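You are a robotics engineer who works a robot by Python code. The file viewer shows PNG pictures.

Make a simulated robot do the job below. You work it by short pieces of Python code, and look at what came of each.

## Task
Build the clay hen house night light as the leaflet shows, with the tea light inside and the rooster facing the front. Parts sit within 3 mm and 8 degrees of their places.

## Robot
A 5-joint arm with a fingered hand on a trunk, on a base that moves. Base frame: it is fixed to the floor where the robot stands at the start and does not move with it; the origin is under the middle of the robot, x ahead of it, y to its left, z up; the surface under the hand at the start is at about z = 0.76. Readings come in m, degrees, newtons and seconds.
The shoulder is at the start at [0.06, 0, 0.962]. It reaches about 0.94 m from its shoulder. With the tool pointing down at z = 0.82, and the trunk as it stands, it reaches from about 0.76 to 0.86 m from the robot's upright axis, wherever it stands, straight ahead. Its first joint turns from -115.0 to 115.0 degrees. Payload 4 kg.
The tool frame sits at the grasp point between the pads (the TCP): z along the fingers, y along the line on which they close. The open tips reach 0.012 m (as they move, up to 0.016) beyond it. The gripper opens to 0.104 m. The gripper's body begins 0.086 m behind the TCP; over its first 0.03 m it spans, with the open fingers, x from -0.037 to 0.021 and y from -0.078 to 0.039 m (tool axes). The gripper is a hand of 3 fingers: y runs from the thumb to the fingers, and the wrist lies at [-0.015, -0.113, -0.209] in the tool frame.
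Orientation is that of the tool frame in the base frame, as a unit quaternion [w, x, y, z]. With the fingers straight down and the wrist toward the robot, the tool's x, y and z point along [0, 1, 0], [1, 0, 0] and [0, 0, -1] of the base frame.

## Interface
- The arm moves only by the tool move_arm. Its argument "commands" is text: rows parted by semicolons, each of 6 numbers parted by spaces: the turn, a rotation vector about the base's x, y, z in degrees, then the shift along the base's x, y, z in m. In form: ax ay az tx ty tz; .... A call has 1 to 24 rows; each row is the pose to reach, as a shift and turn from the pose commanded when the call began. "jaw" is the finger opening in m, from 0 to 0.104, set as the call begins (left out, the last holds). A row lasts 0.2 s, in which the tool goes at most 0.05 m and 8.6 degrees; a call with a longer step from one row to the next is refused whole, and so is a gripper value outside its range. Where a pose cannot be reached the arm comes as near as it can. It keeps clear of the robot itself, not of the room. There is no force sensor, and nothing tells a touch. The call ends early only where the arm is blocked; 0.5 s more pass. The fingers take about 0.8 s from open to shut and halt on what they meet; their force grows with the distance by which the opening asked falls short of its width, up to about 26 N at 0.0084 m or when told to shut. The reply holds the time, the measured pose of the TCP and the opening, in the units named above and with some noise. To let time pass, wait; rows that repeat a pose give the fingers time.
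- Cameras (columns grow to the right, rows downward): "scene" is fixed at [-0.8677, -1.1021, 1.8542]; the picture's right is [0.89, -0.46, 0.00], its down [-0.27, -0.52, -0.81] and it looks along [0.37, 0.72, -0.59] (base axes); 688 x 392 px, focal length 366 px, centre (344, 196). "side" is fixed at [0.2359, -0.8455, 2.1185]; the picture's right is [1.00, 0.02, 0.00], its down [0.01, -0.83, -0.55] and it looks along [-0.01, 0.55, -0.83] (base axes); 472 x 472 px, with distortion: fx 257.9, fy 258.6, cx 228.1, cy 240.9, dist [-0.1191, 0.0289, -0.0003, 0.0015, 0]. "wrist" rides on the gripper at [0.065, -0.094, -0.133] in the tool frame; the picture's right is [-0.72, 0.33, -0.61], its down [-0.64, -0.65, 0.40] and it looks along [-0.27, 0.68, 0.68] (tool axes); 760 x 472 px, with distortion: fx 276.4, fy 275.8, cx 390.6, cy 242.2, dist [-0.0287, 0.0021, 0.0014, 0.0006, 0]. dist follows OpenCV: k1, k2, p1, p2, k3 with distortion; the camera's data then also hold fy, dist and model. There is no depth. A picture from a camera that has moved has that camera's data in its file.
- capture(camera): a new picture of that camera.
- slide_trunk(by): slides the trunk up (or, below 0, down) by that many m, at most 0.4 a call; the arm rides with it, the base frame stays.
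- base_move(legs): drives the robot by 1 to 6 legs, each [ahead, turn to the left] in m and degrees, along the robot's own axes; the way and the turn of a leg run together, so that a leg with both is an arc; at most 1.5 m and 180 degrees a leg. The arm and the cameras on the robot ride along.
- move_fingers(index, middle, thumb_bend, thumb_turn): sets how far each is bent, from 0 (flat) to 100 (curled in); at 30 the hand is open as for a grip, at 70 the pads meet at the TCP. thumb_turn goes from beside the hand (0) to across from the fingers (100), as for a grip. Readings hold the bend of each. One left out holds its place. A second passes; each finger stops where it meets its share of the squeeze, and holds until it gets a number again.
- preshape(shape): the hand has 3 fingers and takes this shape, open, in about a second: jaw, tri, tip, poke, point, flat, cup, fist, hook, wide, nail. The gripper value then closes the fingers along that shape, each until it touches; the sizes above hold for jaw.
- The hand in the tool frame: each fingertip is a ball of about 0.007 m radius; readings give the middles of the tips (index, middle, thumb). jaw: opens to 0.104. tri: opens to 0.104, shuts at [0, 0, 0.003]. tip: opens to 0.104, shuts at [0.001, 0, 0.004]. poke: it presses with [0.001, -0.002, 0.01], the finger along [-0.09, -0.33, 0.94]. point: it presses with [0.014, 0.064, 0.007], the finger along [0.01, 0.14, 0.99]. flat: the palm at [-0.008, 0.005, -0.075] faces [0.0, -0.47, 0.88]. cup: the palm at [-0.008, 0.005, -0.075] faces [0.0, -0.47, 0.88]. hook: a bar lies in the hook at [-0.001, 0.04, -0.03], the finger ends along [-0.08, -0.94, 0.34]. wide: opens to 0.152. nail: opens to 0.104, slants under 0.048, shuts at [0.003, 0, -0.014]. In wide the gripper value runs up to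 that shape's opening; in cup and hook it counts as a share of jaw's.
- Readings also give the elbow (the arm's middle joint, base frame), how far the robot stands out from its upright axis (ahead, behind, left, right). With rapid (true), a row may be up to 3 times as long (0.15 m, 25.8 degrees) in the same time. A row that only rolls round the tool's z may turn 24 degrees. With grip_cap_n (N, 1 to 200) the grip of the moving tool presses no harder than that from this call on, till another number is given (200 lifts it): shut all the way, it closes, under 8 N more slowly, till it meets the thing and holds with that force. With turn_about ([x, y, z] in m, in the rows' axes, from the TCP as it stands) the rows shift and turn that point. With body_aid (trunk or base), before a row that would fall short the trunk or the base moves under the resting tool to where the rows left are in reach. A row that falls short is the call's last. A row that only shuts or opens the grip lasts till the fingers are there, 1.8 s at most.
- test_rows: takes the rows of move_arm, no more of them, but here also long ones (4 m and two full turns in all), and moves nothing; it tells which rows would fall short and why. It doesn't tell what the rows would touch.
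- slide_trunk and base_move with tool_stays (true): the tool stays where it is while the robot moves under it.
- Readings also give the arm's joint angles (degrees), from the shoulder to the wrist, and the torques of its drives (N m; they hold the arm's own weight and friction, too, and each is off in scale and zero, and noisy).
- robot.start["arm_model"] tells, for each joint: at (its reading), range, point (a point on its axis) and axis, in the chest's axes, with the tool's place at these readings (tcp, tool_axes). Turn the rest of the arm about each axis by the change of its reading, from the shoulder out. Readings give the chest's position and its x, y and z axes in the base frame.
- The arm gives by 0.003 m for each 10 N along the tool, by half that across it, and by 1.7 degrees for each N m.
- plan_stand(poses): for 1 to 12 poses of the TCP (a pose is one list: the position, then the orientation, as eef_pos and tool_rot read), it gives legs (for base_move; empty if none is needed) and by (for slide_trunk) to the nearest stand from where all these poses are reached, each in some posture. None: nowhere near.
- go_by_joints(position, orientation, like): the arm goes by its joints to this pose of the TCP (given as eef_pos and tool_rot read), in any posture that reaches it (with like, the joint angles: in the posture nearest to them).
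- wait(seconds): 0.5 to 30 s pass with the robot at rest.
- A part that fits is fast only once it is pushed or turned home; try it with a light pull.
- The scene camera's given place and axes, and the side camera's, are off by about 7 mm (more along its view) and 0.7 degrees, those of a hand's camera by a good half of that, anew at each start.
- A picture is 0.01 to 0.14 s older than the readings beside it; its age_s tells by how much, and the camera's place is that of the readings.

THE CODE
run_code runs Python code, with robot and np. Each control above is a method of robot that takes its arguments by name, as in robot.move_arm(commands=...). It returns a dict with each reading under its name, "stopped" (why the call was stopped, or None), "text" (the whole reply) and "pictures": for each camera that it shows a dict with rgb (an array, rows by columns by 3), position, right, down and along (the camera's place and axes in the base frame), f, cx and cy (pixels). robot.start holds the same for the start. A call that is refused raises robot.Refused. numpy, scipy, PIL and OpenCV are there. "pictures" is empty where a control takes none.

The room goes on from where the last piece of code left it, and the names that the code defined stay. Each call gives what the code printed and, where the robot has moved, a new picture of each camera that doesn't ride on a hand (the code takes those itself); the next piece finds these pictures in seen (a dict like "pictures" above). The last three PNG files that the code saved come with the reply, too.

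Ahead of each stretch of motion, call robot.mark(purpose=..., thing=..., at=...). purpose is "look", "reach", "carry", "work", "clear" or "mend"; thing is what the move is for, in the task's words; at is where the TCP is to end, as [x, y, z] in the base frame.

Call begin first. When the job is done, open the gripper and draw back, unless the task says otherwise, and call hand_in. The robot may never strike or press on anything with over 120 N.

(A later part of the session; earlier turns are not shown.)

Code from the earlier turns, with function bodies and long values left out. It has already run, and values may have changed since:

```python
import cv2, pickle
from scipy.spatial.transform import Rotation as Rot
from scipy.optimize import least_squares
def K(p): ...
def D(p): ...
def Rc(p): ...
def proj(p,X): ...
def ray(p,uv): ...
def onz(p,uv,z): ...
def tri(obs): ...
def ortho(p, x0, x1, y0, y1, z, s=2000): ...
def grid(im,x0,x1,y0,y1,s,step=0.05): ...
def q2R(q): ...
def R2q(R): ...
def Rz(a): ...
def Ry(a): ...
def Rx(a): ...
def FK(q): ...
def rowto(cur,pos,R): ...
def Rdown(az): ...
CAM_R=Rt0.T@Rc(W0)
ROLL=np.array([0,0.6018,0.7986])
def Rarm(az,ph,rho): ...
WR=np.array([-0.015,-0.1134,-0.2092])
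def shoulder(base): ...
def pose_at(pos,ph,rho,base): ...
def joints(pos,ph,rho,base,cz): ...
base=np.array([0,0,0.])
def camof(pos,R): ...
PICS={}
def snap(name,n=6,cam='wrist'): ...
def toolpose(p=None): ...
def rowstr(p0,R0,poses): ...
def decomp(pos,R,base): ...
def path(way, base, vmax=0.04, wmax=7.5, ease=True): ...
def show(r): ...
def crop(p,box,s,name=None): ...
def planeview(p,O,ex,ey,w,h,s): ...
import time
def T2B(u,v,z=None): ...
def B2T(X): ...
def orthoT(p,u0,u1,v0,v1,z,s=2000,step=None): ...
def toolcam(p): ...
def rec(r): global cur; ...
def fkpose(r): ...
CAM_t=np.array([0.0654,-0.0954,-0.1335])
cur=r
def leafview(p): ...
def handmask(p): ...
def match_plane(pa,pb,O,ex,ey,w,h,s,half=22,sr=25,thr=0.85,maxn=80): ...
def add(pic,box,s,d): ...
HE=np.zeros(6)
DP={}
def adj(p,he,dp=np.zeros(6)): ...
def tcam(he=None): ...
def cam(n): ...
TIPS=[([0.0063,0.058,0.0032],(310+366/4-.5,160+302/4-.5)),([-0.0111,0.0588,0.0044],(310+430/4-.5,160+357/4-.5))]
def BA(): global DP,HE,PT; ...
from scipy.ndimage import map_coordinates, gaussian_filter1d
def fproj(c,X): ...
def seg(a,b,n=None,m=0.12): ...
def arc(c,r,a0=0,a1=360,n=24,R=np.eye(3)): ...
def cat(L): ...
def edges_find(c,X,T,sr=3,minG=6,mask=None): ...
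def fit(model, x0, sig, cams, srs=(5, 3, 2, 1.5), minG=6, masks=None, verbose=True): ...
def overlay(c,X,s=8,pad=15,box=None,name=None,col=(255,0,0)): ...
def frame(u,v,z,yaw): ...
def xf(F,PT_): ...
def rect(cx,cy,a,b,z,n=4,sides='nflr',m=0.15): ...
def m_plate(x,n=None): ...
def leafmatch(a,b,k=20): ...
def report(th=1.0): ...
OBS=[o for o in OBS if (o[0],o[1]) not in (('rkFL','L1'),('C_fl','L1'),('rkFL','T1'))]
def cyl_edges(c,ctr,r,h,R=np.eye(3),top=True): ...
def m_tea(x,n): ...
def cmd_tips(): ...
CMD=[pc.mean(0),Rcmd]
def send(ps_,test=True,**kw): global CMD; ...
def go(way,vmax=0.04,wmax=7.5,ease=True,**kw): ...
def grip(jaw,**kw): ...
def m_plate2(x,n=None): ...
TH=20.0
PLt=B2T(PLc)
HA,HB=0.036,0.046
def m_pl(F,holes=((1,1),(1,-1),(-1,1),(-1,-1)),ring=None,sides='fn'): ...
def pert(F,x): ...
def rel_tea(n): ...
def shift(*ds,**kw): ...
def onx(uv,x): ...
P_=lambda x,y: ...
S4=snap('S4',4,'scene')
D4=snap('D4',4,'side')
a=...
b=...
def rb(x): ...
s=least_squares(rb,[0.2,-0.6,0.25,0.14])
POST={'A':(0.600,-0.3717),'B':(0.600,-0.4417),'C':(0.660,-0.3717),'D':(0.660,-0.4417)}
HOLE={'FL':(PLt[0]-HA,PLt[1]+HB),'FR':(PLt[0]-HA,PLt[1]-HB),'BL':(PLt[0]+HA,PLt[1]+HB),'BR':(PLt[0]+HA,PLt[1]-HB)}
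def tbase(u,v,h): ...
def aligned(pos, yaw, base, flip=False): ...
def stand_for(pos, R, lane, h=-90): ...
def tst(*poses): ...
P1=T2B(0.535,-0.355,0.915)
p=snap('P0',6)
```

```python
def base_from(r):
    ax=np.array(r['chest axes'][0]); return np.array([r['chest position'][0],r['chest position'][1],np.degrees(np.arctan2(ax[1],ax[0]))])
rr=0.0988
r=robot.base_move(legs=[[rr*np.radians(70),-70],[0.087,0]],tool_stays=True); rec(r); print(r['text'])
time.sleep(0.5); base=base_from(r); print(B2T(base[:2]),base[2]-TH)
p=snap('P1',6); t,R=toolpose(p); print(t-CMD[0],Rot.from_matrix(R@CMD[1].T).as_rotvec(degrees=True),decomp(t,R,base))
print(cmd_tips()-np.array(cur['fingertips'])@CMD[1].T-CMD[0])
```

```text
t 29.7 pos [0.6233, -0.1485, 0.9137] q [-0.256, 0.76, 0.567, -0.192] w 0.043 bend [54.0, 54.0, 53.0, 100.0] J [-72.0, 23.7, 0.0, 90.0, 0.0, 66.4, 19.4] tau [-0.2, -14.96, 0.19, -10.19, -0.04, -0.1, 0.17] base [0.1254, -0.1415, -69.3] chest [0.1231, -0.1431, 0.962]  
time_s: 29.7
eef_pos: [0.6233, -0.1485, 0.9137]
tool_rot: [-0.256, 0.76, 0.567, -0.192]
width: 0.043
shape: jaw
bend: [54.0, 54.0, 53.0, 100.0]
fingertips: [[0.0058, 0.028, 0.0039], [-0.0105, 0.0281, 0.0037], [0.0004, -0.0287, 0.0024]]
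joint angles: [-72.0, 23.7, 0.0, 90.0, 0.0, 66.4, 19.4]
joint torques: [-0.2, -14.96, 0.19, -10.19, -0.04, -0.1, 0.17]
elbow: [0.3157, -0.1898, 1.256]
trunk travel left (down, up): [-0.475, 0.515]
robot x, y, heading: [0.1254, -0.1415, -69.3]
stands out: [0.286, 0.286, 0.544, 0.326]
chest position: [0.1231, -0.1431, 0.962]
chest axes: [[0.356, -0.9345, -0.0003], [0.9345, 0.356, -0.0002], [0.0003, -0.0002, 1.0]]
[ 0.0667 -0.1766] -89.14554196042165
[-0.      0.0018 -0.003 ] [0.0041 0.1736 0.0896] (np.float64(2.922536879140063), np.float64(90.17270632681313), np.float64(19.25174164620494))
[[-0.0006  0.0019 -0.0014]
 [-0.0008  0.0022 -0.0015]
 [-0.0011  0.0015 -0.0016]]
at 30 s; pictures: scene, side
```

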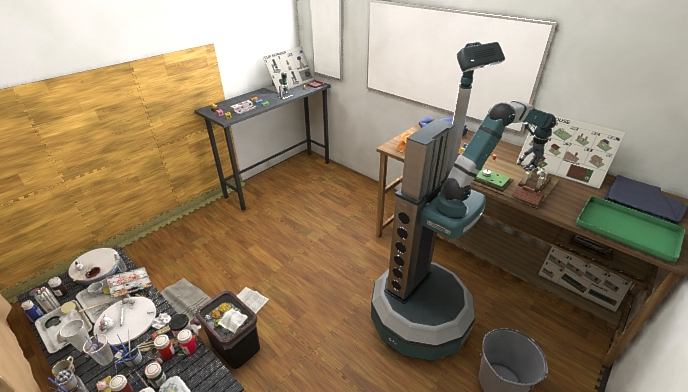

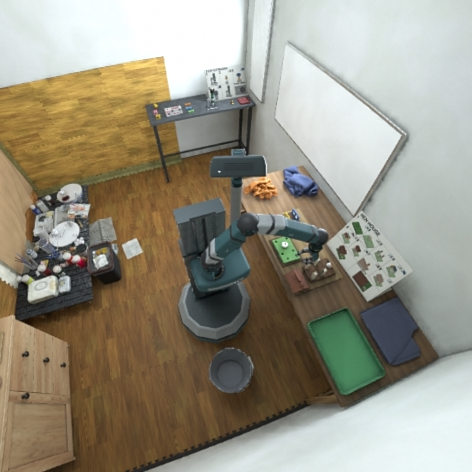

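```python
def resync():
    global CMD,base
    base=base_from(cur); t,R=toolpose()
    Rm=Rot.from_matrix(np.array([R,q2R(cur['tool_rot']),fkpose(cur)[1]])).mean().as_matrix()
    az,ph,rho=decomp(t,Rm,base); Rm2=pose_at(t,ph,rho,base)[0]
    CMD=[(cmd_tips()-np.array(cur['fingertips'])@Rm.T).mean(0),Rm]
    print('base',B2T(base[:2]),round(base[2]-TH,2),'cmd',B2T(CMD[0]),'off plane',Rot.from_matrix(Rm2@Rm.T).as_rotvec(degrees=True).round(2))
resync()
def edges_find(c,X,T,sr=3,minG=6,mask=None):
    uv=fproj(c,X); t=fproj(c,X+T*1e-4)-uv; t/=np.linalg.norm(t,axis=1,keepdims=True)+1e-12; n=np.c_[-t[:,1],t[:,0]]
    o=np.arange(-sr-3,sr+3.01,.25); prof=0
    for w in (-.8,0,.8):
        q=uv[:,None]+n[:,None]*o[None,:,None]+t[:,None]*w
        prof=prof+np.stack([map_coordinates(c['f32'][...,k],[q[...,1],q[...,0]],order=1,mode='nearest') for k in range(3)],-1)/3
    g=np.linalg.norm(gaussian_filter1d(prof,2.2,axis=1,order=1),axis=2)*4
    gw=g*np.exp(-.5*(o/(sr*1.0))**2); gw[:,np.abs(o)>sr]=0
    loc=np.zeros_like(g,bool); loc[:,1:-1]=(g[:,1:-1]>=g[:,:-2])&(g[:,1:-1]>=g[:,2:]); gw[~loc]=0
    i=np.clip(gw.argmax(1),7,len(o)-8); k=np.arange(len(i))
    d=o[i]+np.clip(.25*.5*(g[k,i-1]-g[k,i+1])/(g[k,i-1]-2*g[k,i]+g[k,i+1]-1e-9),-.25,.25)
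    L=prof.mean(2); con=(L[k,i+6]-L[k,i-6])/(L[k,i+6]+L[k,i-6]+1e-6)
    H_,W_=c['f32'].shape[:2]
    ok=(gw.max(1)>0)&(g[k,i]>minG)&(uv[:,0]>3)&(uv[:,0]<W_-4)&(uv[:,1]>3)&(uv[:,1]<H_-4)&((X-c['position'])@c['along']>0.03)
    if mask is not None: ok&=mask[np.clip(uv[:,1],0,H_-1).astype(int),np.clip(uv[:,0],0,W_-1).astype(int)]==0
    return uv+n*(d+EB*con)[:,None],n,ok,con
EB=0.0
PD=[0.009,0.0038,0.004,0.060] # post half width, groove half width, groove depth, height
def post_local(cl,pd,bottom=True,top=True,zr=(0.08,0.92),nv=6):
    a,g,d,H=pd; L=[]
    out=[(-a,-a),(a,-a),(a,-g),(a-d,-g),(a-d,g),(a,g),(a,a),(g,a),(g,a-d),(-g,a-d),(-g,a),(-a,a)]
    if top:
        for i in range(12):
            p,q=out[i],out[(i+1)%12]; n=4 if i in(0,11) else (2 if i in(3,8) else 1)
            L.append(seg((*p,H),(*q,H),n,.5 if n==1 else(.2 if n==4 else .35)))
    vis={'+x':cl[0]>0.011,'-x':cl[0]<-0.011,'+y':cl[1]>0.011,'-y':cl[1]<-0.011}
    V=lambda x,y:seg((x,y,H*zr[0]),(x,y,H*zr[1]),nv,0)
    for sx,kx in((1,'+x'),(-1,'-x')):
        for sy,ky in((1,'+y'),(-1,'-y')):
            if vis[kx] or vis[ky]: L.append(V(sx*a,sy*a))
    if vis['+x']: L+=[V(a,g),V(a,-g)]
    if vis['+y']: L+=[V(g,a),V(-g,a)]
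    if bottom:
        if vis['-x']: L.append(seg((-a,-a,0),(-a,a,0),4,.2))
        if vis['-y']: L.append(seg((-a,-a,0),(a,-a,0),4,.2))
        if vis['+x']: L+=[seg((a,g,0),(a,a,0),1,.5),seg((a,-g,0),(a,-a,0),1,.5)]
        if vis['+y']: L+=[seg((g,a,0),(a,a,0),1,.5),seg((-g,a,0),(-a,a,0),1,.5)]
    return cat(L)
def loc(F,c): return F[1].T@(np.array(c['position'])-F[0])
def occluded(c,X,boxes):
    o=np.array(c['position']); bad=np.zeros(len(X),bool)
    for F,lo,hi in boxes:
        a=F[1].T@(o-F[0]); d=(X-F[0])@F[1]-a; d[np.abs(d)<1e-9]=1e-9
        t1=(np.array(lo)-a)/d;t2=(np.array(hi)-a)/d; tn=np.minimum(t1,t2).max(1);tf=np.maximum(t1,t2).min(1)
        bad|=(tn<tf)&(tn<0.97)&(tf>0)
    return bad
def handmask2(p):
    m=np.zeros((472,760),np.uint8); tc=tcam()
    cv2.fillPoly(m,[np.array([(395,350),(398,320),(420,270),(455,238),(457,200),(475,178),(510,180),(690,240),(760,228),(760,472),(620,472),(610,435),(540,370),(512,322),(445,368),(420,378)])],255)
    ft=np.array(p['reading']['fingertips'])
    def cap(P,r):
        uv=fproj(tc,np.array(P)); 
        for i in range(len(P)-1): cv2.line(m,tuple(uv[i].astype(int).tolist()),tuple(uv[i+1].astype(int).tolist()),255,int(2*r/np.linalg.norm(P[i]-tc['position'])*276+4))
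    for f in ft[:2]: cap([f,(f+[f[0],0.045,-0.04])/2+[0,.003,0],np.array([f[0],0.045,-0.04]),np.array([f[0],0.035,-0.075])],0.009)
    cap([ft[2],(ft[2]+[0,-0.039,-0.047])/2+[0,-.003,0],np.array([0,-0.039,-0.047])],0.0095)
    return m
PYAW={'A':0,'B':0,'C':-90,'D':90}
def ptres(cams,cnt):
    out=[]
    for (a,b),(ua,ub) in cnt.items():
        ra=ua@Rc(cams[a]).T; rb=ub@Rc(cams[b]).T; bl=cams[b]['position']-cams[a]['position']
        na=np.cross(bl,ra); nb=np.cross(bl,rb); e=(na*rb).sum(1)/np.sqrt((na**2).sum(1)+(nb**2).sum(1)); out.append(e*276/.3)
    return np.concatenate(out)
def pairs():
    cnt={};out={}
    for k,n,uv in OBS: cnt.setdefault(k,[]).append((n,uv))
    for k,l in cnt.items():
        for i in range(len(l)-1):
            (a,ua),(b,ub)=l[i],l[i+1]; f=lambda n,u:(ray(PICS[n],u)@Rc(PICS[n]))[0]
            out.setdefault((a,b),[]).append((f(a,ua),f(b,ub)))
    return {k:(np.array([x[0] for x in v]),np.array([x[1] for x in v])) for k,v in out.items()}
# scene parameters
SP=dict(plu=PLt[0],plv=PLt[1],plz=PLt[2],ply=0.,ha=.036,hb=.046,hs=.0065,pw=.055,pl=.063,pr=.107,rz=.784,pa=.009,pg=.0038,pdp=.004,ph=.0605,ru=.585,rv=-.3517,eb=0.)
SS=dict(plu=.003,plv=.003,plz=.003,ply=1,ha=.001,hb=.001,hs=.001,pw=.001,pl=.001,pr=.001,rz=.003,pa=.001,pg=.001,pdp=.001,ph=.002,ru=.003,rv=.003,eb=.5)
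for k,(u,v) in POST.items(): SP.update({k+'u':u,k+'v':v,k+'y':0.}); SS.update({k+'u':.003,k+'v':.003,k+'y':2})
SCN={n:dict(posts='ABCD') for n in('W0','L1','T1','T2','T5','T6','T8','P0','P1')}
def scene_model(S,n,c0):
    F=frame(S['plu'],S['plv'],S['plz'],S['ply']); cl=loc(frame(PLt[0],PLt[1],PLt[2],0),c0)
    L=[rect(su*S['ha'],sv*S['hb'],S['hs'],S['hs'],0,3,m=.27) for su in(1,-1) for sv in(1,-1)]
    w,l,r=S['pw'],S['pl'],S['pr']
    if cl[0]<.05: L.append(seg((w,l,0),(w,-r,0),14,.04))
    if cl[0]>-.05: L.append(seg((-w,l,0),(-w,-r,0),14,.04))
    if cl[1]<.06: L.append(seg((-w,l,0),(w,l,0),10,.05))
    if cl[1]>-.1: L.append(seg((-w,-r,0),(w,-r,0),10,.05))
    out=[xf(F,cat(L))]
    for k in SCN[n]['posts']:
        Fp=frame(S[k+'u'],S[k+'v'],S['rz'],S[k+'y']+PYAW[k]); F0=frame(*POST[k],.784,PYAW[k])
        out.append(xf(Fp,post_local(loc(F0,c0),[S['pa'],S['pg'],S['pdp'],S['ph']])))
    return cat(out)
def scene_boxes(n):
    return [(frame(*POST[k],.784,0),(-.0085,-.0085,0),(.0085,.0085,.0595)) for k in SCN[n]['posts']]+([(frame(PLt[0],PLt[1],PLt[2],0),(-.02,-.02,0),(.02,.02,.018))] if n not in('W0','L1','T1','T2') else [])
def BA2(srs=(3,1.5)):
    global HE,EB
    keys=list(SP); pics=sorted(set(SCN)|{n for k,n,uv in OBS}); cnt=pairs(); C0={n:dict(PICS[n]) for n in pics}
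    TP={n:toolpose(PICS[n]) for n in pics}
    sig=np.r_[[2.5]*3+[.35]*3,([.8]*3+[.12]*3)*len(pics),[SS[k] for k in keys]]
    x=np.r_[HE,np.concatenate([DP.get(n,np.zeros(6)) for n in pics]),[SP[k] for k in keys]]; x0=x.copy(); x0[:6+6*len(pics)]=0; EB=0
    def un(x):
        cams={}; Rh=Rot.from_rotvec(np.radians(x[3:6])).as_matrix()@CAM_R
        for j,n in enumerate(pics):
            dp=x[6+6*j:12+6*j]; R=Rot.from_rotvec(np.radians(dp[3:])).as_matrix()@TP[n][1]; Rm=R@Rh
            cams[n]=dict(PICS[n],position=TP[n][0]+dp[:3]/1000+R@(CAM_t+x[:3]/1000),right=Rm[:,0],down=Rm[:,1],along=Rm[:,2])
        return cams,dict(zip(keys,x[6+6*len(pics):]))
    for sr in srs:
        cams,S=un(x); E={}
        for n in SCN:
            X,T=scene_model(S,n,C0[n]); e=edges_find(cams[n],X,T,sr,8,handmask2(PICS[n])); E[n]=(e[0],e[1],e[2]&~occluded(cams[n],X,scene_boxes(n)),e[3])
        cache={}
        def res(z):
            x=x0+z*sig; cams,S=un(x); key=x[6+6*len(pics):].tobytes()
            if key not in cache:
                if len(cache)>50: cache.clear()
                cache[key]={n:scene_model(S,n,C0[n])[0][E[n][2]] for n in SCN}
            M=cache[key]
            r=[z,ptres(cams,cnt),((fproj(tcam(x[:6]),np.array([t[0] for t in TIPS]))-np.array([t[1] for t in TIPS]))/1.0).ravel()]
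            for n in SCN:
                q,nn,ok,con=E[n]; r.append((((fproj(cams[n],M[n])-q[ok])*nn[ok]).sum(1)-S['eb']*con[ok])/.35)
            return np.concatenate(r)
        nz=len(x)
        def loss(z):
            r=np.array([np.log1p(z),1/(1+z),-1/(1+z)**2]); r[0,:nz]=z[:nz];r[1,:nz]=1;r[2,:nz]=0; return r
        s=least_squares(res,(x-x0)/sig,loss=loss,f_scale=1.2,max_nfev=12); x=x0+s.x*sig
    sd=np.sqrt(np.diag(np.linalg.pinv(s.jac.T@s.jac)))*sig
    HE=x[:6]; DP.update({n:x[6+6*j:12+6*j] for j,n in enumerate(pics)}); SP.update(un(x)[1]); EB=SP['eb']
    print('HE',HE,sd[:6],'med px',np.median(np.abs(s.fun[nz:]))*.35,len(s.fun)); print({k:round(v,4) for k,v in SP.items()})
    for n in pics: print(n,DP[n].round(2))
t0=time.time(); BA2(); print(time.time()-t0)
overlay(cam('P1'),scene_model(SP,'P1',PICS['P1'])[0],name='a.png')
```

```text
base [ 0.0667 -0.1766] -89.15 cmd [ 0.5349 -0.353   0.9135] off plane [-0.01 -0.    0.01]
HE [ 3.0501 -1.9899 -3.8676 -0.0354  0.2879  0.4707] [0.628  0.6967 0.6995 0.0628 0.0594 0.0966] med px 0.10937120313049158 1509
{'plu': np.float64(0.5391), 'plv': np.float64(-0.1935), 'plz': np.float64(0.7896), 'ply': np.float64(0.0197), 'ha': np.float64(0.0361), 'hb': np.float64(0.046), 'hs': np.float64(0.0067), 'pw': np.float64(0.0548), 'pl': np.float64(0.0627), 'pr': np.float64(0.1067), 'rz': np.float64(0.7851), 'pa': np.float64(0.0088), 'pg': np.float64(0.0039), 'pdp': np.float64(0.004), 'ph': np.float64(0.0614), 'ru': np.float64(0.585), 'rv': np.float64(-0.3517), 'eb': np.float64(0.3934), 'Au': np.float64(0.5995), 'Av': np.float64(-0.3707), 'Ay': np.float64(0.2957), 'Bu': np.float64(0.5995), 'Bv': np.float64(-0.4408), 'By': np.float64(0.1716), 'Cu': np.float64(0.6595), 'Cv': np.float64(-0.3707), 'Cy': np.float64(0.0461), 'Du': np.float64(0.6596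), 'Dv': np.float64(-0.4407), 'Dy': np.float64(-0.0742)}
L1 [ 0.28  0.27  0.5  -0.   -0.11  0.06]
P0 [-0.2   0.04 -0.31  0.01 -0.   -0.08]
P1 [ 0.82 -0.38  0.52 -0.05 -0.02 -0.07]
T1 [ 0.24 -0.08 -0.49 -0.03  0.14  0.03]
T2 [-0.42 -1.33  0.42 -0.    0.07  0.09]
T3 [-0.19  0.34 -0.21  0.02  0.02 -0.01]
T5 [ 0.41 -0.06 -0.97  0.   -0.03  0.03]
T6 [-1.1   0.15 -0.22 -0.01  0.   -0.04]
T8 [-0.08  0.14  0.02  0.03 -0.04 -0.11]
W0 [ 0.52  0.72  0.62 -0.13  0.01  0.  ]
22.663996934890747
a.png (82, 110, 487, 333) 3
at 30 s; pictures: scene, side, a.png
```

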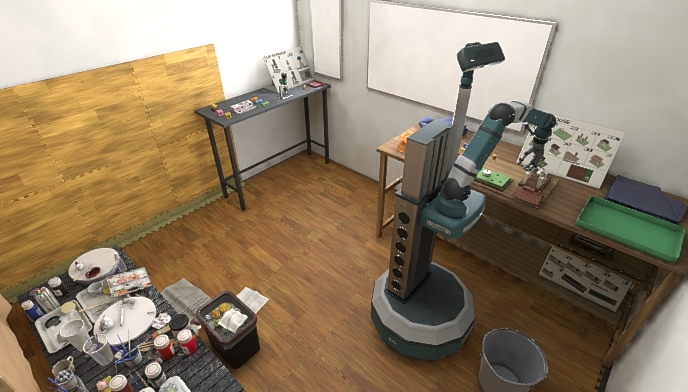

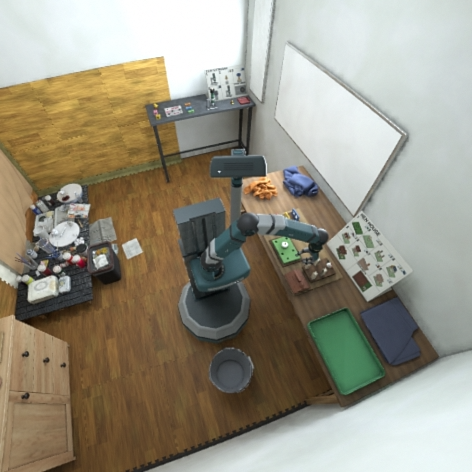

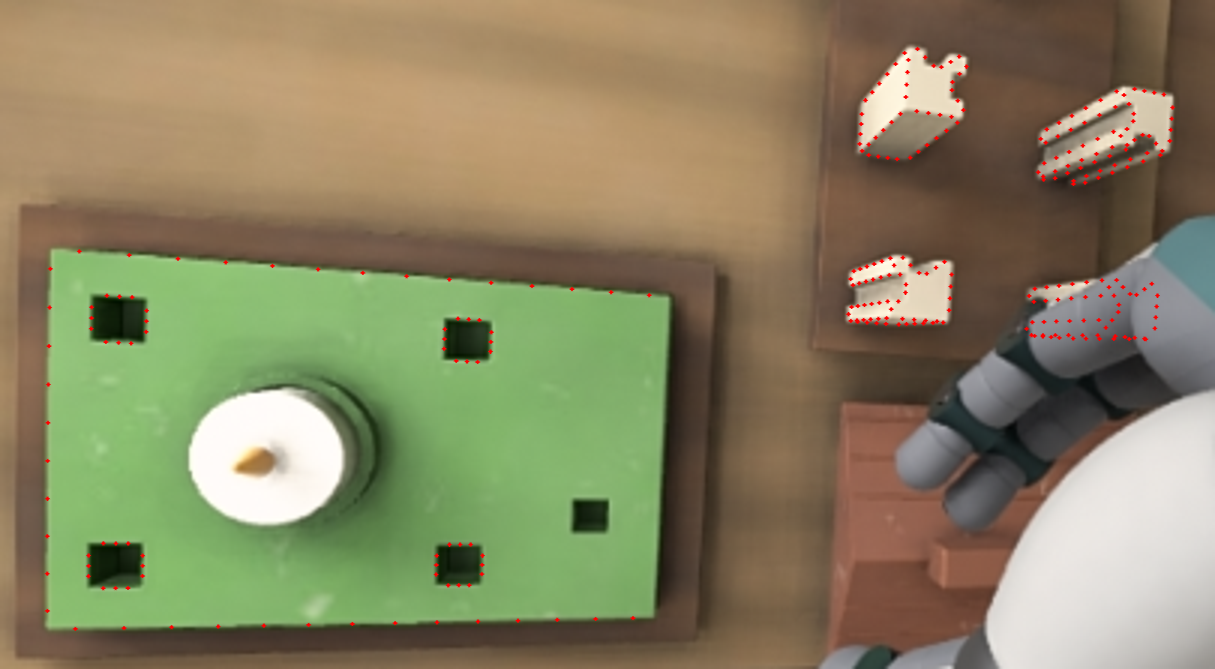

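```python
PLt=np.array([SP['plu'],SP['plv'],SP['plz']]); PLc=T2B(*PLt); PLF=(PLc,Rz(TH+SP['ply']))
POST={k:(SP[k+'u'],SP[k+'v']) for k in 'ABCD'}; RZ=SP['rz']; PD=[SP['pa'],SP['pg'],SP['pdp'],SP['ph']]
HOLE={'FL':(-HA,HB),'FR':(-HA,-HB),'BL':(HA,HB),'BR':(HA,-HB)}
def grasp_pose(pt,yaw,g):
    pos=np.array(pt,float)
    for i in range(4):
        ph,rho=aligned(pos,yaw,base); R=pose_at(pos,ph,rho,base)[0]; pos=pt-R@g
    return pos,ph,rho,R
def fit_post(n,F0,sig=(.002,.002,.001,1,1,2),boxes=(),srs=(4,2.5,1.5),name=None,bottom=True,c=None,verbose=True):
    c=c or cam(n); m=handmask2(PICS[n]); F=F0
    for it in range(2):
        X,T=post_local(loc(F,c),PD,bottom=bottom,nv=10); keep=~occluded(c,xf(F,(X,T))[0],boxes); X,T=X[keep],T[keep]
        if it==0: x=np.zeros(6)
        def mod(x,n_): 
            G=pert((F0[0]+F0[1]@[0,0,.04],F0[1]),x); return xf((G[0]-G[1]@[0,0,.04],G[1]),(X,T))
        x=fit2(mod,np.zeros(6),sig,{n:c},srs if it==0 else srs[-1:],8,{n:m},verbose and it==1,x)
        G=pert((F0[0]+F0[1]@[0,0,.04],F0[1]),x); F=(G[0]-G[1]@[0,0,.04],G[1])
    if name:
        Xw=mod(x,n)[0]; uv=fproj(c,Xw).astype(int); vis=m[np.clip(uv[:,1],0,471),np.clip(uv[:,0],0,759)]==0; overlay(c,Xw[vis],name=name,pad=30,s=10)
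    return F
def fit2(model,x0,sig,cams,srs=(5,3,2,1.5),minG=6,masks=None,verbose=True,xs=None):
    x0=np.array(x0,float);x=x0.copy() if xs is None else np.array(xs,float);sig=np.array(sig,float);nz=len(x)
    def loss(z):
        r=np.array([np.log1p(z),1/(1+z),-1/(1+z)**2]); r[0,:nz]=z[:nz];r[1,:nz]=1;r[2,:nz]=0; return r
    for sr in srs:
        E={n:edges_find(c,*model(x,n),sr,minG,(masks or {}).get(n)) for n,c in cams.items()}
        def res(z):
            x=x0+z*sig
            return np.concatenate([z]+[(((fproj(c,model(x,n)[0])-E[n][0])*E[n][1]).sum(1)[E[n][2]])/.3 for n,c in cams.items()])
        s=least_squares(res,(x-x0)/sig,loss=loss,f_scale=max(1.2,sr*.7)); x=x0+s.x*sig
    sd=np.sqrt(np.diag(np.linalg.pinv(s.jac.T@s.jac)))*sig
    if verbose: print(' fit',x,' sd',sd,'n',len(s.fun)-nz,'med px',round(np.median(np.abs(s.fun[nz:]))*.3,2))
    return x
def toolF(n):
    t,R=toolpose(PICS[n]); dp=DP.get(n,np.zeros(6)); return t+dp[:3]/1000,Rot.from_rotvec(np.radians(dp[3:])).as_matrix()@R
def rel(Fa,Fb): return Fa[1].T@(Fb[0]-Fa[0]),Fa[1].T@Fb[1]
def mul(Fa,Fb): return Fa[0]+Fa[1]@Fb[0],Fa[1]@Fb[1]
def inv(F): return -F[1].T@F[0],F[1].T
GZ=0.018
def over_post(k,gx=-0.002,h=0.034):
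    global GP
    pt=T2B(*POST[k],RZ+PD[3]-GZ); GP=grasp_pose(pt,TH,np.array([gx,0,0.0033])); pos,ph,rho,R=GP
    print(k,'grasp',pos,ph,rho,joints(pos,ph,rho,base,.962))
    return list(pos+[0,0,h])+[ph,rho]
w=over_post('D',-0.0015)
robot.mark(purpose='reach',thing='post',at=list(GP[0]))
w1=np.array(w)+[0,0,0.022,0,0]; w1[:2]=0.8*w1[:2]+0.2*CMD[0][:2]; w1[3:]=0.8*w1[3:]+0.2*np.array([90,19])
go([w1,w],jaw=0.04)
def check_post(n,k,others):
    snap(n,4); F0=frame(*POST[k],RZ,PYAW[k])
    F=fit_post(n,F0,sig=(.002,.002,.0007,.3,.3,1),boxes=[(frame(*POST[o],RZ,0),(-.009,-.009,0),(.009,.009,.061)) for o in others],name='a.png')
    t,R=toolF(n); d=F[0]+F[1]@[0,0,PD[3]-GZ]-t; want=T2B(*POST[k],RZ+PD[3]-GZ)-CMD[0]
    print('post seen - expected (u,v,z mm)',(B2T(d-want)*1000).round(1)); return d-want
e=check_post('D1w','D','ABC')
```

```text
D grasp [ 0.7697 -0.1864  0.8314] 50.5310158107887 -23.774787691564 [-70.3646  31.1253  98.1812  11.2245 -23.7748]
t 31.9 pos [0.7711, -0.1865, 0.8642] q [0.105, 0.569, 0.812, -0.075] w 0.041 bend [55.0, 55.0, 55.0, 100.0] J [-70.3, 28.2, 0.0, 96.5, 0.0, 15.8, -23.7] tau [0.26, -14.82, -0.76, -9.93, 0.03, -0.68, 0.22] base [0.1254, -0.1414, -69.3] chest [0.1229, -0.1428, 0.962]  
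 rows 9 meas-cmd mm [ 1.7  1.  -0.7] [ 1.4 -0.1 -1.2] deg [-0.1   0.09  0.05] tips [[0.0056, 0.027, 0.0042], [-0.0116, 0.0264, 0.0043], [0.0004, -0.0271, 0.0028]]
 fit [ 0.001  -0.      0.0004  0.0556  0.146   0.0098]  sd [0.0003 0.0002 0.0004 0.1297 0.1888 0.3073] n 88 med px 0.1
a.png (272, 256, 408, 355) 10
post seen - expected (u,v,z mm) [-1.  -0.7  1.2]
at 32 s; pictures: scene, side, a.png
```

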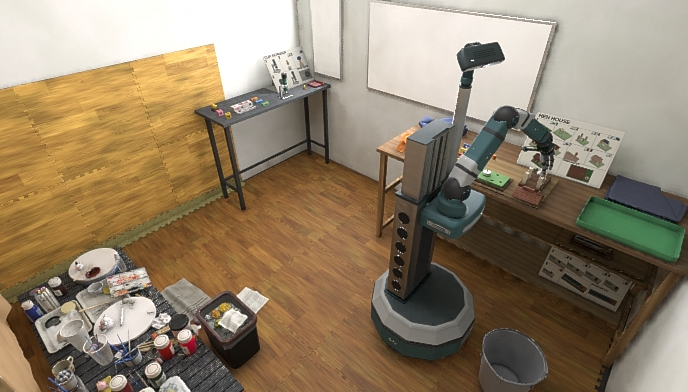

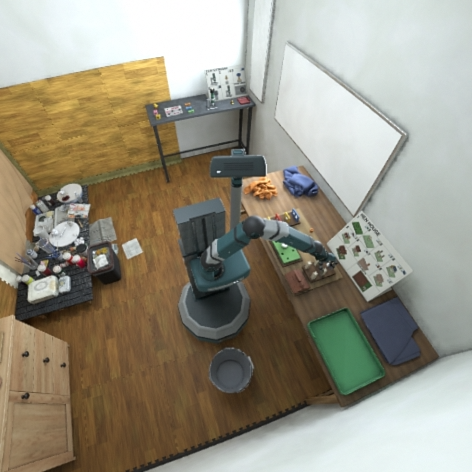

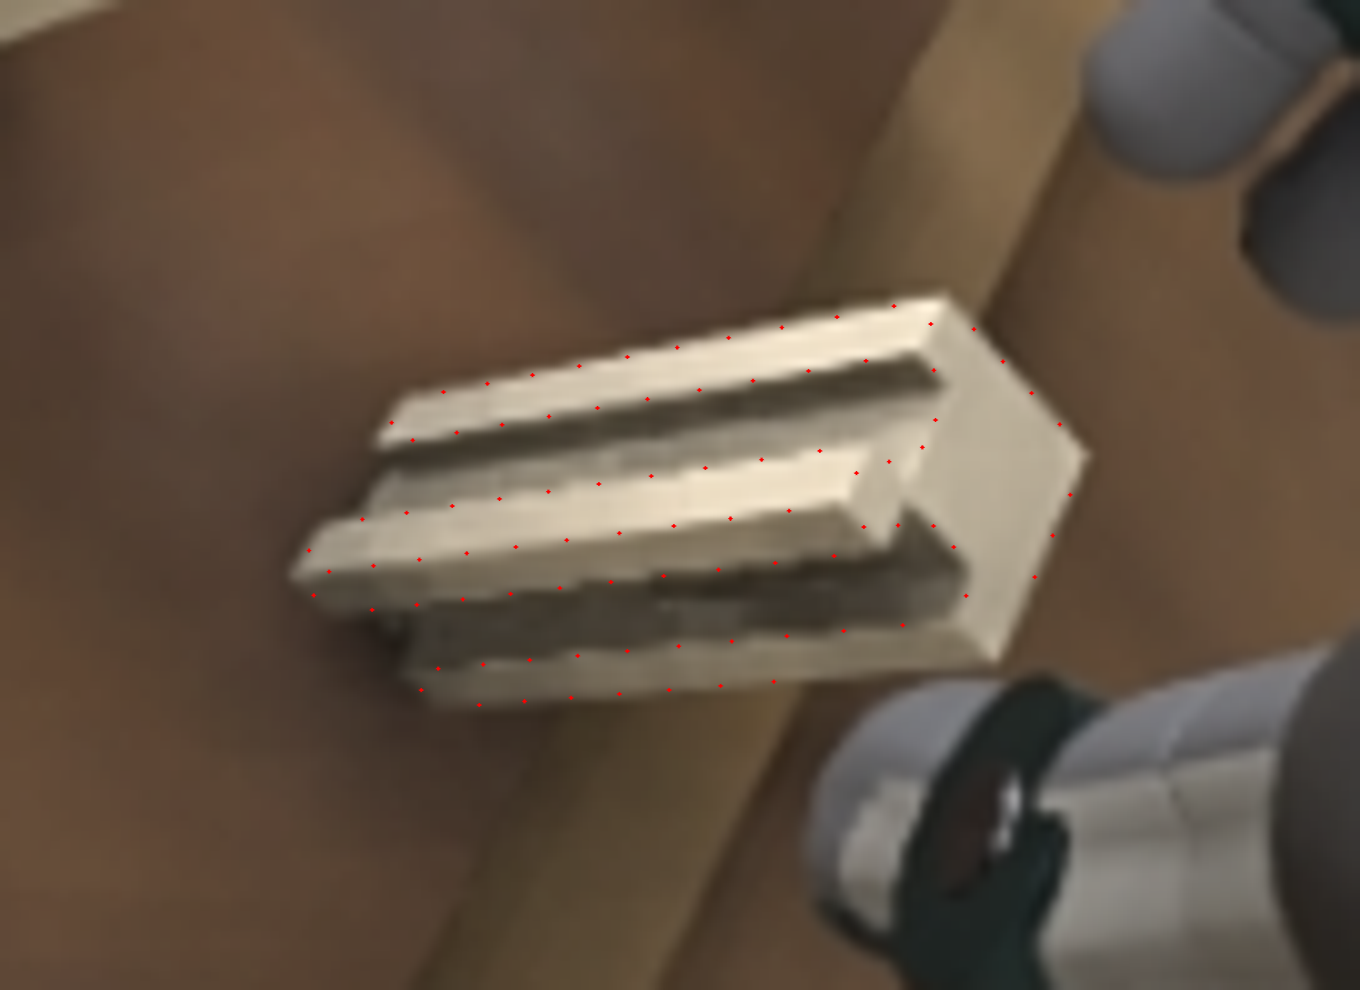

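```python
def take_post(k,e,cap=16):
    pos,ph,rho,R=GP; pos=pos+e
    ph,rho=aligned(pos,TH,base)
    go([list(pos+[0,0,0.018])+[ph,rho],list(pos)+[ph,rho]],vmax=0.014)
    grip(0.0,grip_cap_n=cap)
take_post('D',e)
snap('D2w',4); F=fit_post('D2w',frame(*POST['D'],RZ,PYAW['D']),name='a.png'); INH=rel(toolF('D2w'),F)
print('axis point in tool',INH[0]+INH[1]@[0,0,PD[3]-GZ],'tilt',B2T(F[1][:,2]))
```

```text
t 33.0 pos [0.7693, -0.1865, 0.8326] q [0.105, 0.569, 0.812, -0.075] w 0.041 bend [55.0, 55.0, 55.0, 100.0] J [-70.3, 31.0, 0.0, 98.0, 0.0, 11.6, -23.7] tau [0.55, -15.85, -0.24, -9.66, 0.04, -1.01, 0.14] base [0.1254, -0.1414, -69.3] chest [0.123, -0.1428, 0.962]  
 rows 4 meas-cmd mm [2.8 1.2 0.1] [0.3 0.9 0.1] deg [-0.04  0.12  0.05] tips [[0.0056, 0.027, 0.0042], [-0.0116, 0.0264, 0.0043], [0.0004, -0.0271, 0.0028]]
t 34.7 pos [0.7694, -0.1864, 0.8328] q [0.105, 0.569, 0.812, -0.075] w 0.0138 bend [65.0, 66.0, 64.0, 100.0] J [-70.3, 31.0, 0.0, 98.0, 0.0, 11.6, -23.7] tau [0.72, -15.5, -0.41, -8.92, 0.03, -0.98, 0.15] base [0.1254, -0.1414, -69.3] chest [0.123, -0.1428, 0.962]  
 rows 1 meas-cmd mm [3.  1.3 0.3] [0.4 1.  0.3] deg [-0.03  0.09  0.06] tips [[0.0064, 0.0127, 0.0038], [-0.0107, 0.0122, 0.0044], [0.0001, -0.0145, 0.003]]
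 fit [ 0.0008 -0.0007  0.0006  0.5318 -0.7241 -3.3791]  sd [0.0006 0.0003 0.0007 0.4243 0.8224 0.4607] n 42 med px 0.09
a.png (297, 255, 416, 353) 10
axis point in tool [-0.0017 -0.0017  0.0042] tilt [-0.0152 -0.004   0.9999]
at 35 s; pictures: scene, side, a.png
```

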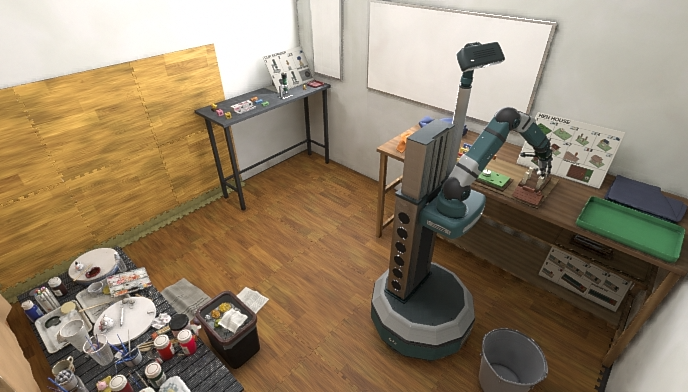

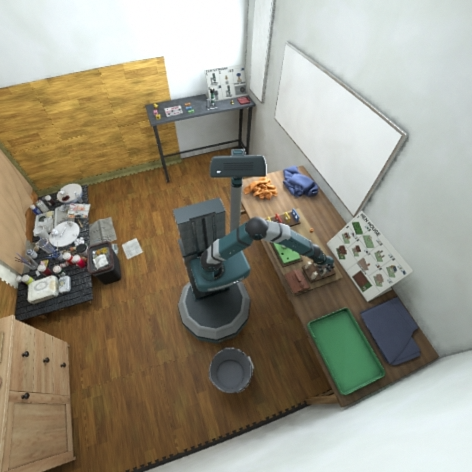

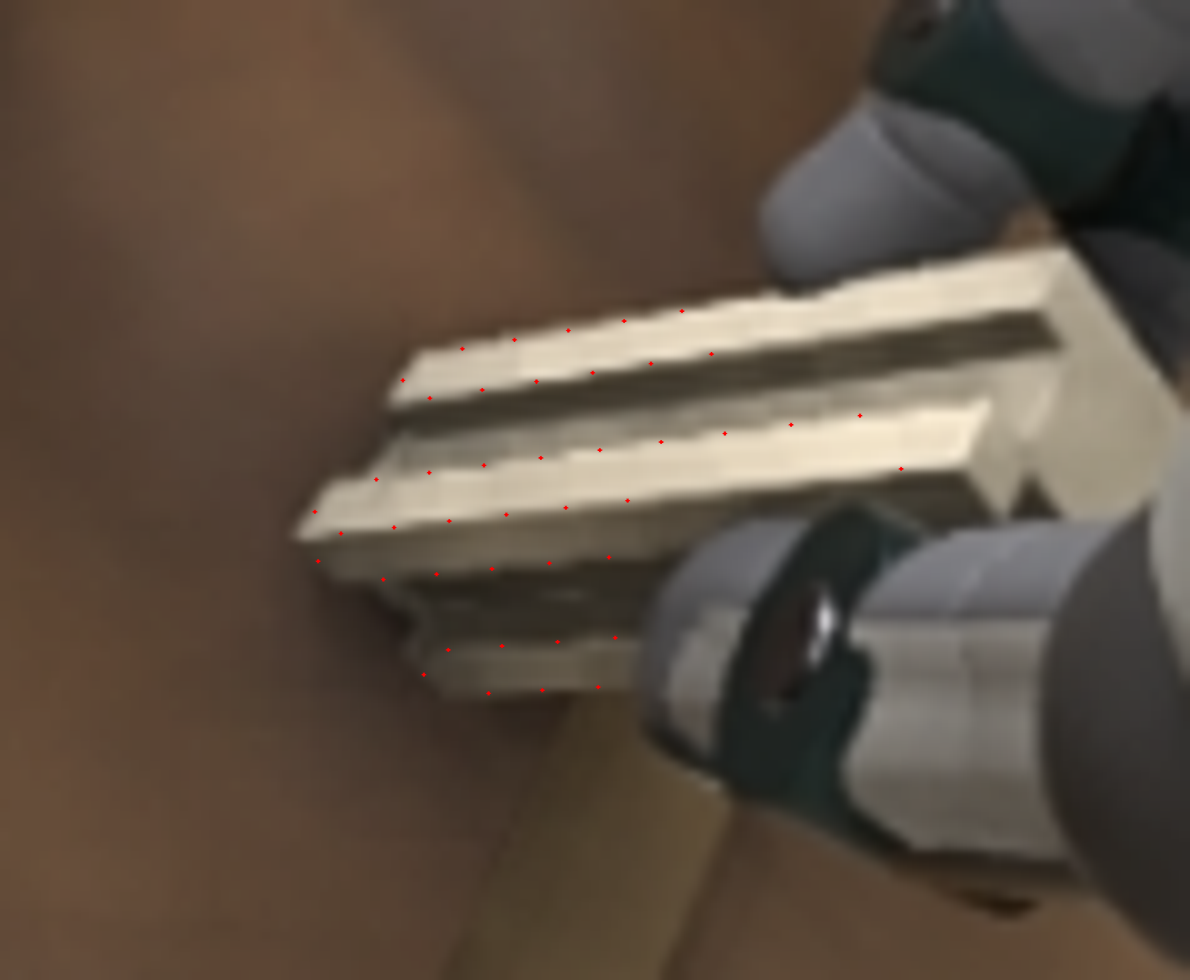

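```python
def handmask2(p,fingers=None):
    fingers=(p['reading']['width']>0.02) if fingers is None else fingers
    m=np.zeros((472,760),np.uint8); tc=tcam()
    cv2.fillPoly(m,[np.array([(395,350),(398,320),(408,308),(420,276),(455,243),(457,200),(475,178),(510,180),(690,240),(760,228),(760,472),(620,472),(610,435),(540,370),(512,322),(445,368),(420,378)])],255)
    ft=np.array(p['reading']['fingertips'])
    def cap(P,r):
        uv=fproj(tc,np.array(P))
        for i in range(len(P)-1): cv2.line(m,tuple(uv[i].astype(int).tolist()),tuple(uv[i+1].astype(int).tolist()),255,int(2*r/np.linalg.norm(P[i]-tc['position'])*276+3))
    if fingers:
        for f in ft[:2]: cap([f,(f+[f[0],0.045,-0.04])/2+[0,.003,0],np.array([f[0],0.045,-0.04]),np.array([f[0],0.035,-0.075])],0.009)
    cap([ft[2],(ft[2]+[0,-0.039,-0.047])/2+[0,-.003,0],np.array([0,-0.039,-0.047])],0.0088)
    return m
def hole_F(h,yaw,dz=0): return PLF[0]+PLF[1]@[HOLE[h][0],HOLE[h][1],dz],PLF[1]@Rz(yaw)
HYAW={'FR':0,'FL':-90,'BR':90,'BL':180}
def lift_post(name,h,dz=0.088):
    global INH
    az,ph,rho=decomp(*CMD,base); p0=CMD[0].copy()
    dr=(B2T(hole_F(h,0)[0])[0]-B2T(p0)[0])/np.cos(np.radians(az-TH)); e=np.array([np.cos(np.radians(az)),np.sin(np.radians(az)),0])
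    robot.mark(purpose='carry',thing='post',at=list(hole_F(h,0)[0]+[0,0,0.046]))
    send([(p0+[0,0,z]+e*dr*f,CMD[1]) for z,f in((.005,0),(.013,0),(.026,0),(.05,0),(.075,.05),(dz,.4),(dz,.8),(dz,1))])
    snap(name,4); F=fit_post(name,mul(toolF(name),INH),name='a.png'); INH=rel(toolF(name),F)
    print('axis point in tool',INH[0]+INH[1]@[0,0,PD[3]-GZ],'tilt',B2T(F[1][:,2]),'yaw',np.degrees(np.arctan2(F[1][1,0],F[1][0,0]))-TH)
lift_post('D3w','BR'); crop(PICS['D3w'],(0,0,760,472),2,'b.png')
```

```text
t 36.8 pos [0.6816, -0.1894, 0.9224] q [0.107, 0.57, 0.811, -0.075] w 0.0122 bend [66.0, 66.0, 66.0, 100.0] J [-70.1, 10.5, 0.0, 112.4, 0.0, 17.5, -23.9] tau [0.64, -11.28, -0.34, -10.35, 0.0, -0.88, 0.19] base [0.1254, -0.1414, -69.3] chest [0.123, -0.1428, 0.962]  
 rows 8 meas-cmd mm [ 1.9  0.8 -0.4] [ 0.8 -0.3  1.9] deg [-0.05 -0.22  0.03] tips [[0.006, 0.0126, 0.0025], [-0.0112, 0.0114, 0.0037], [0.0009, -0.0145, 0.0025]]
 fit [ 0.0001  0.001   0.0004  0.6046 -0.2863 -2.0194]  sd [0.0005 0.0002 0.0005 0.1675 0.3271 0.3597] n 70 med px 0.12
a.png (297, 248, 441, 352) 10
axis point in tool [-0.001  -0.0013  0.0036] tilt [-0.0286 -0.0092  0.9995] yaw 84.58403699375565
at 37 s; pictures: scene, side, a.png, b.png
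```

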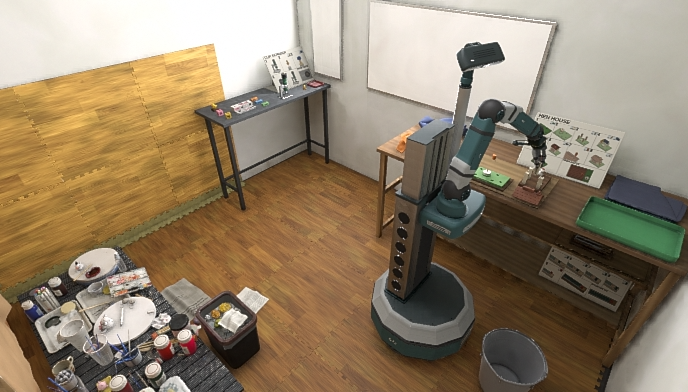

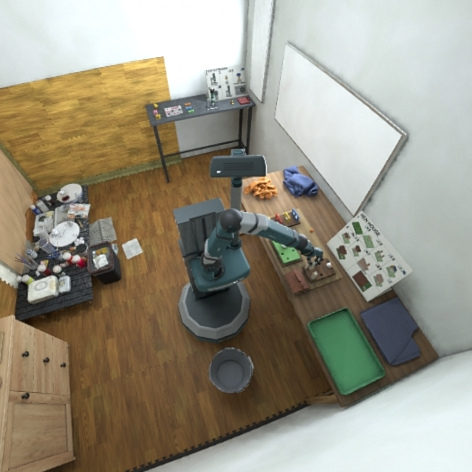

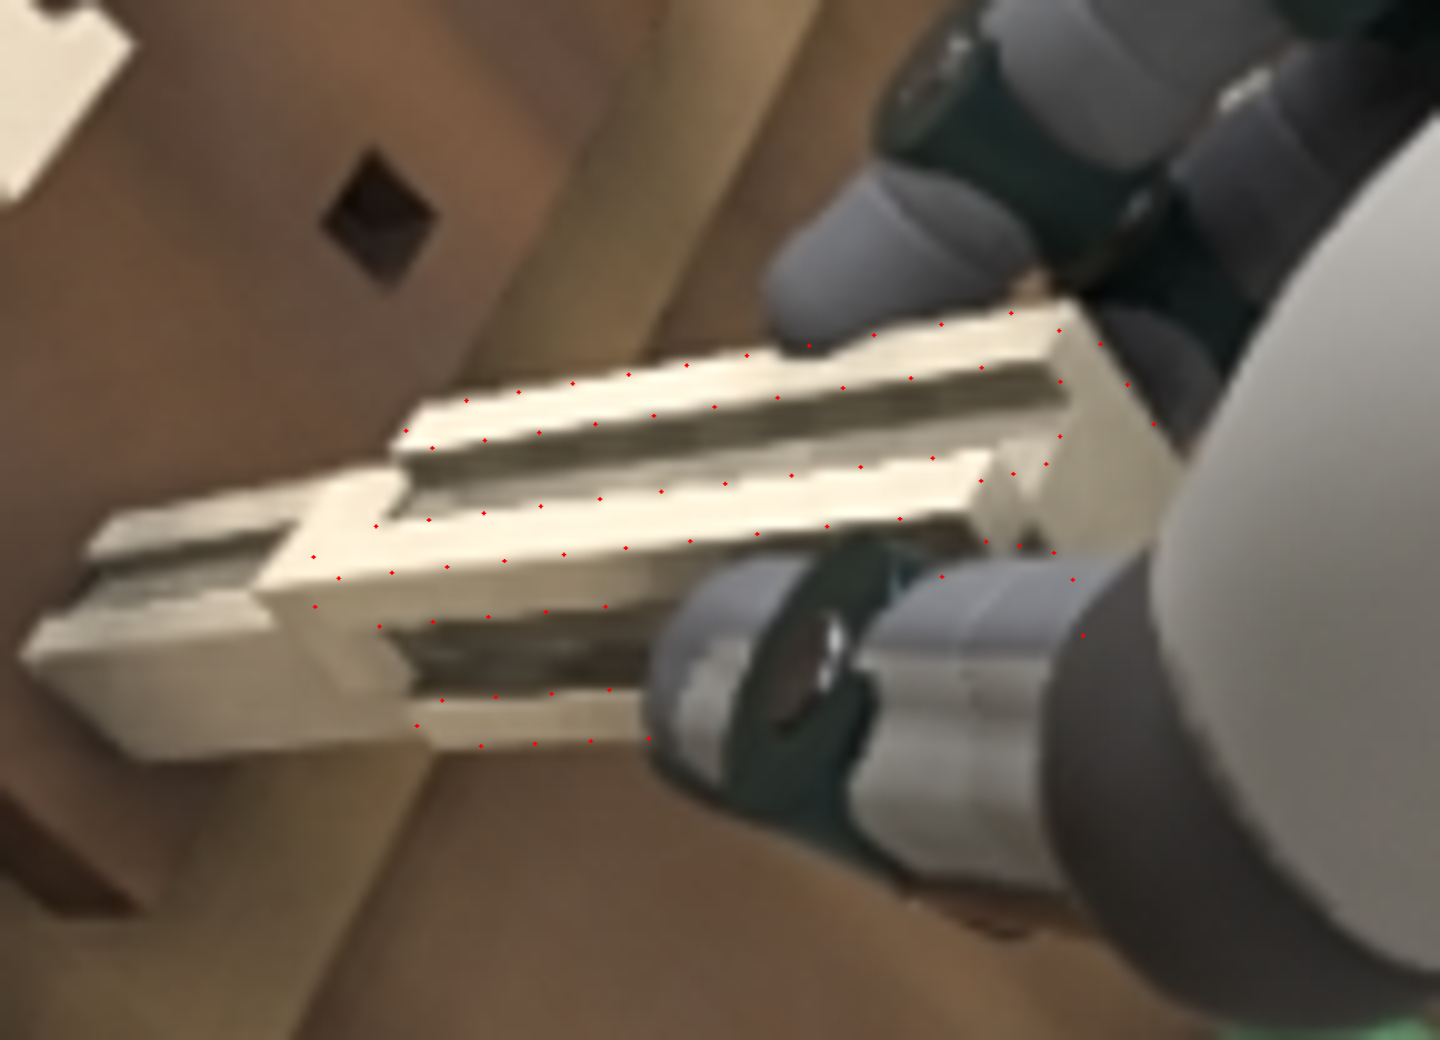

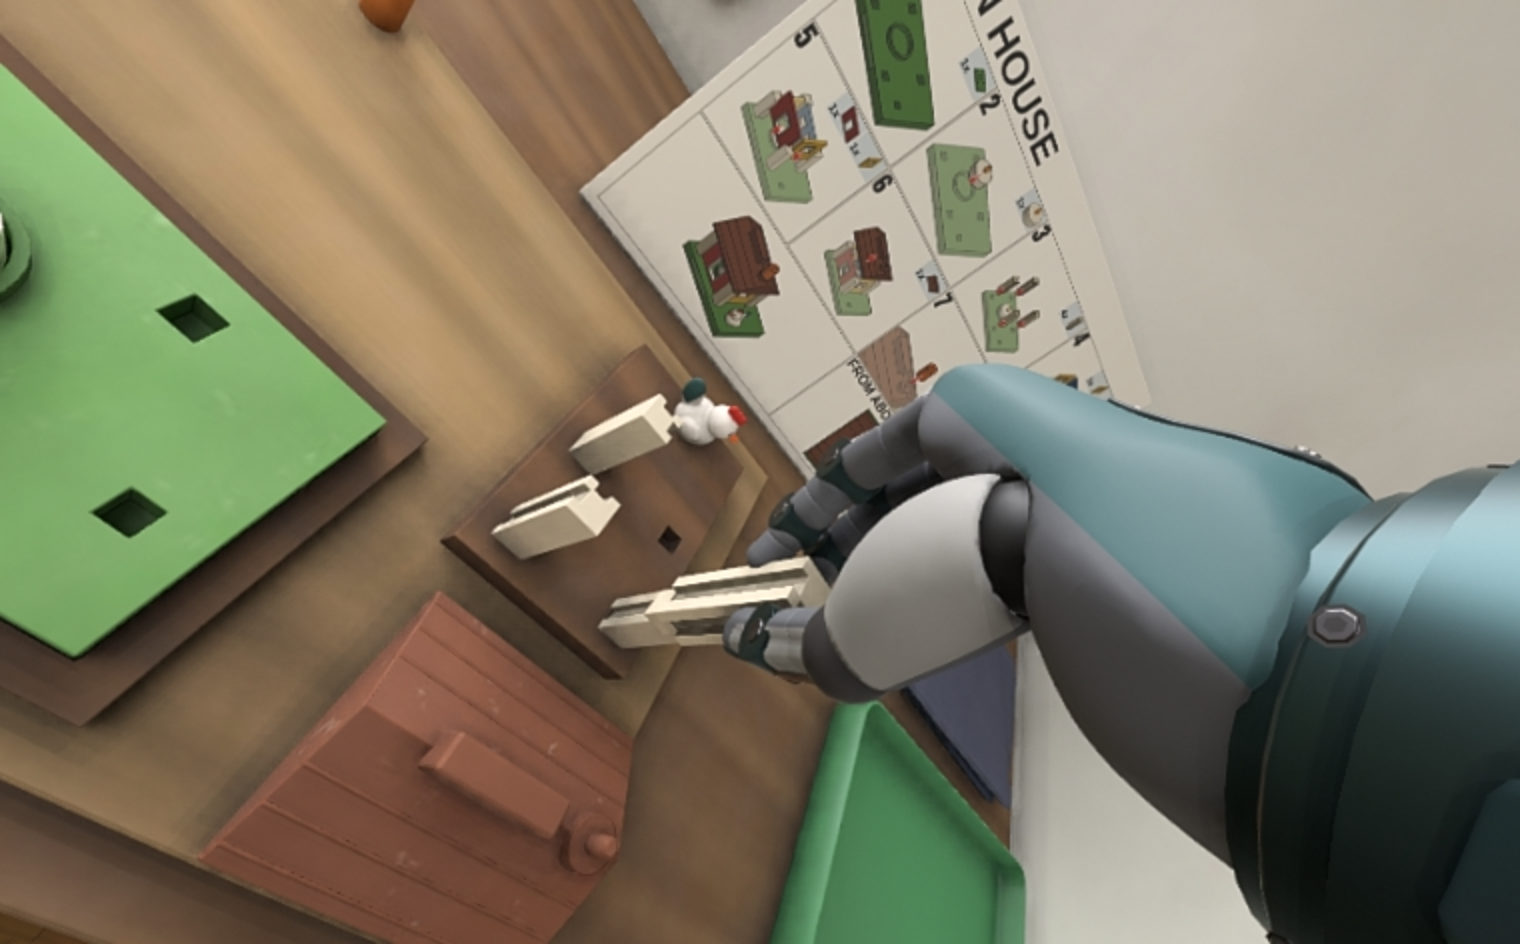

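```python
def drive_dist(pos,R):
    w=np.array(pos)+R@WR; r=R@ROLL; n=np.array([-r[1],r[0]]); hd=np.array([np.cos(np.radians(base[2])),np.sin(np.radians(base[2]))])
    return (n@(w[:2]-shoulder(base)))/(n@hd)
def drive(d,turn=0):
    global CMD
    r=robot.base_move(legs=[[float(d),float(turn)]]); rec(r); time.sleep(0.5); resync()
def tool_for(Fpart): return mul(Fpart,inv(INH))
Ft=tool_for(hole_F('BR',90)); d=drive_dist(*Ft); print(d)
drive(d); print('left',drive_dist(*Ft))
snap('D4w',4); F=fit_post('D4w',mul(toolF('D4w'),INH),name='a.png'); INH=rel(toolF('D4w'),F)
print('axis point in tool',INH[0]+INH[1]@[0,0,PD[3]-GZ],'tilt',B2T(F[1][:,2]),'yaw',np.degrees(np.arctan2(F[1][1,0],F[1][0,0]))-TH)
crop(PICS['D4w'],(0,0,760,472),2,'b.png')
```

```text
-0.13533295054480682
t 38.4 pos [0.6329, -0.0642, 0.9215] q [0.106, 0.569, 0.812, -0.075] w 0.0121 bend [66.0, 66.0, 66.0, 100.0] J [-70.1, 10.5, 0.0, 112.4, 0.0, 17.6, -23.9] tau [0.34, -11.35, -0.47, -10.19, 0.04, -0.93, 0.18] base [0.075, -0.021, -69.1] chest [0.0756, -0.0185, 0.962]  
base [ 0.0647 -0.0432] -89.03 cmd [ 0.5732 -0.278   0.9212] off plane [0.08 0.   0.02]
left -0.001963304216877384
 fit [ 0.0002 -0.0003  0.     -0.1698  0.3764  0.6192]  sd [0.0005 0.0002 0.0005 0.1862 0.346  0.3802] n 66 med px 0.12
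a.png (298, 248, 442, 352) 10
axis point in tool [-0.0014 -0.0012  0.0037] tilt [-0.0173 -0.0078  0.9998] yaw 85.27332173466368
at 38 s; pictures: scene, side, a.png, b.png
```

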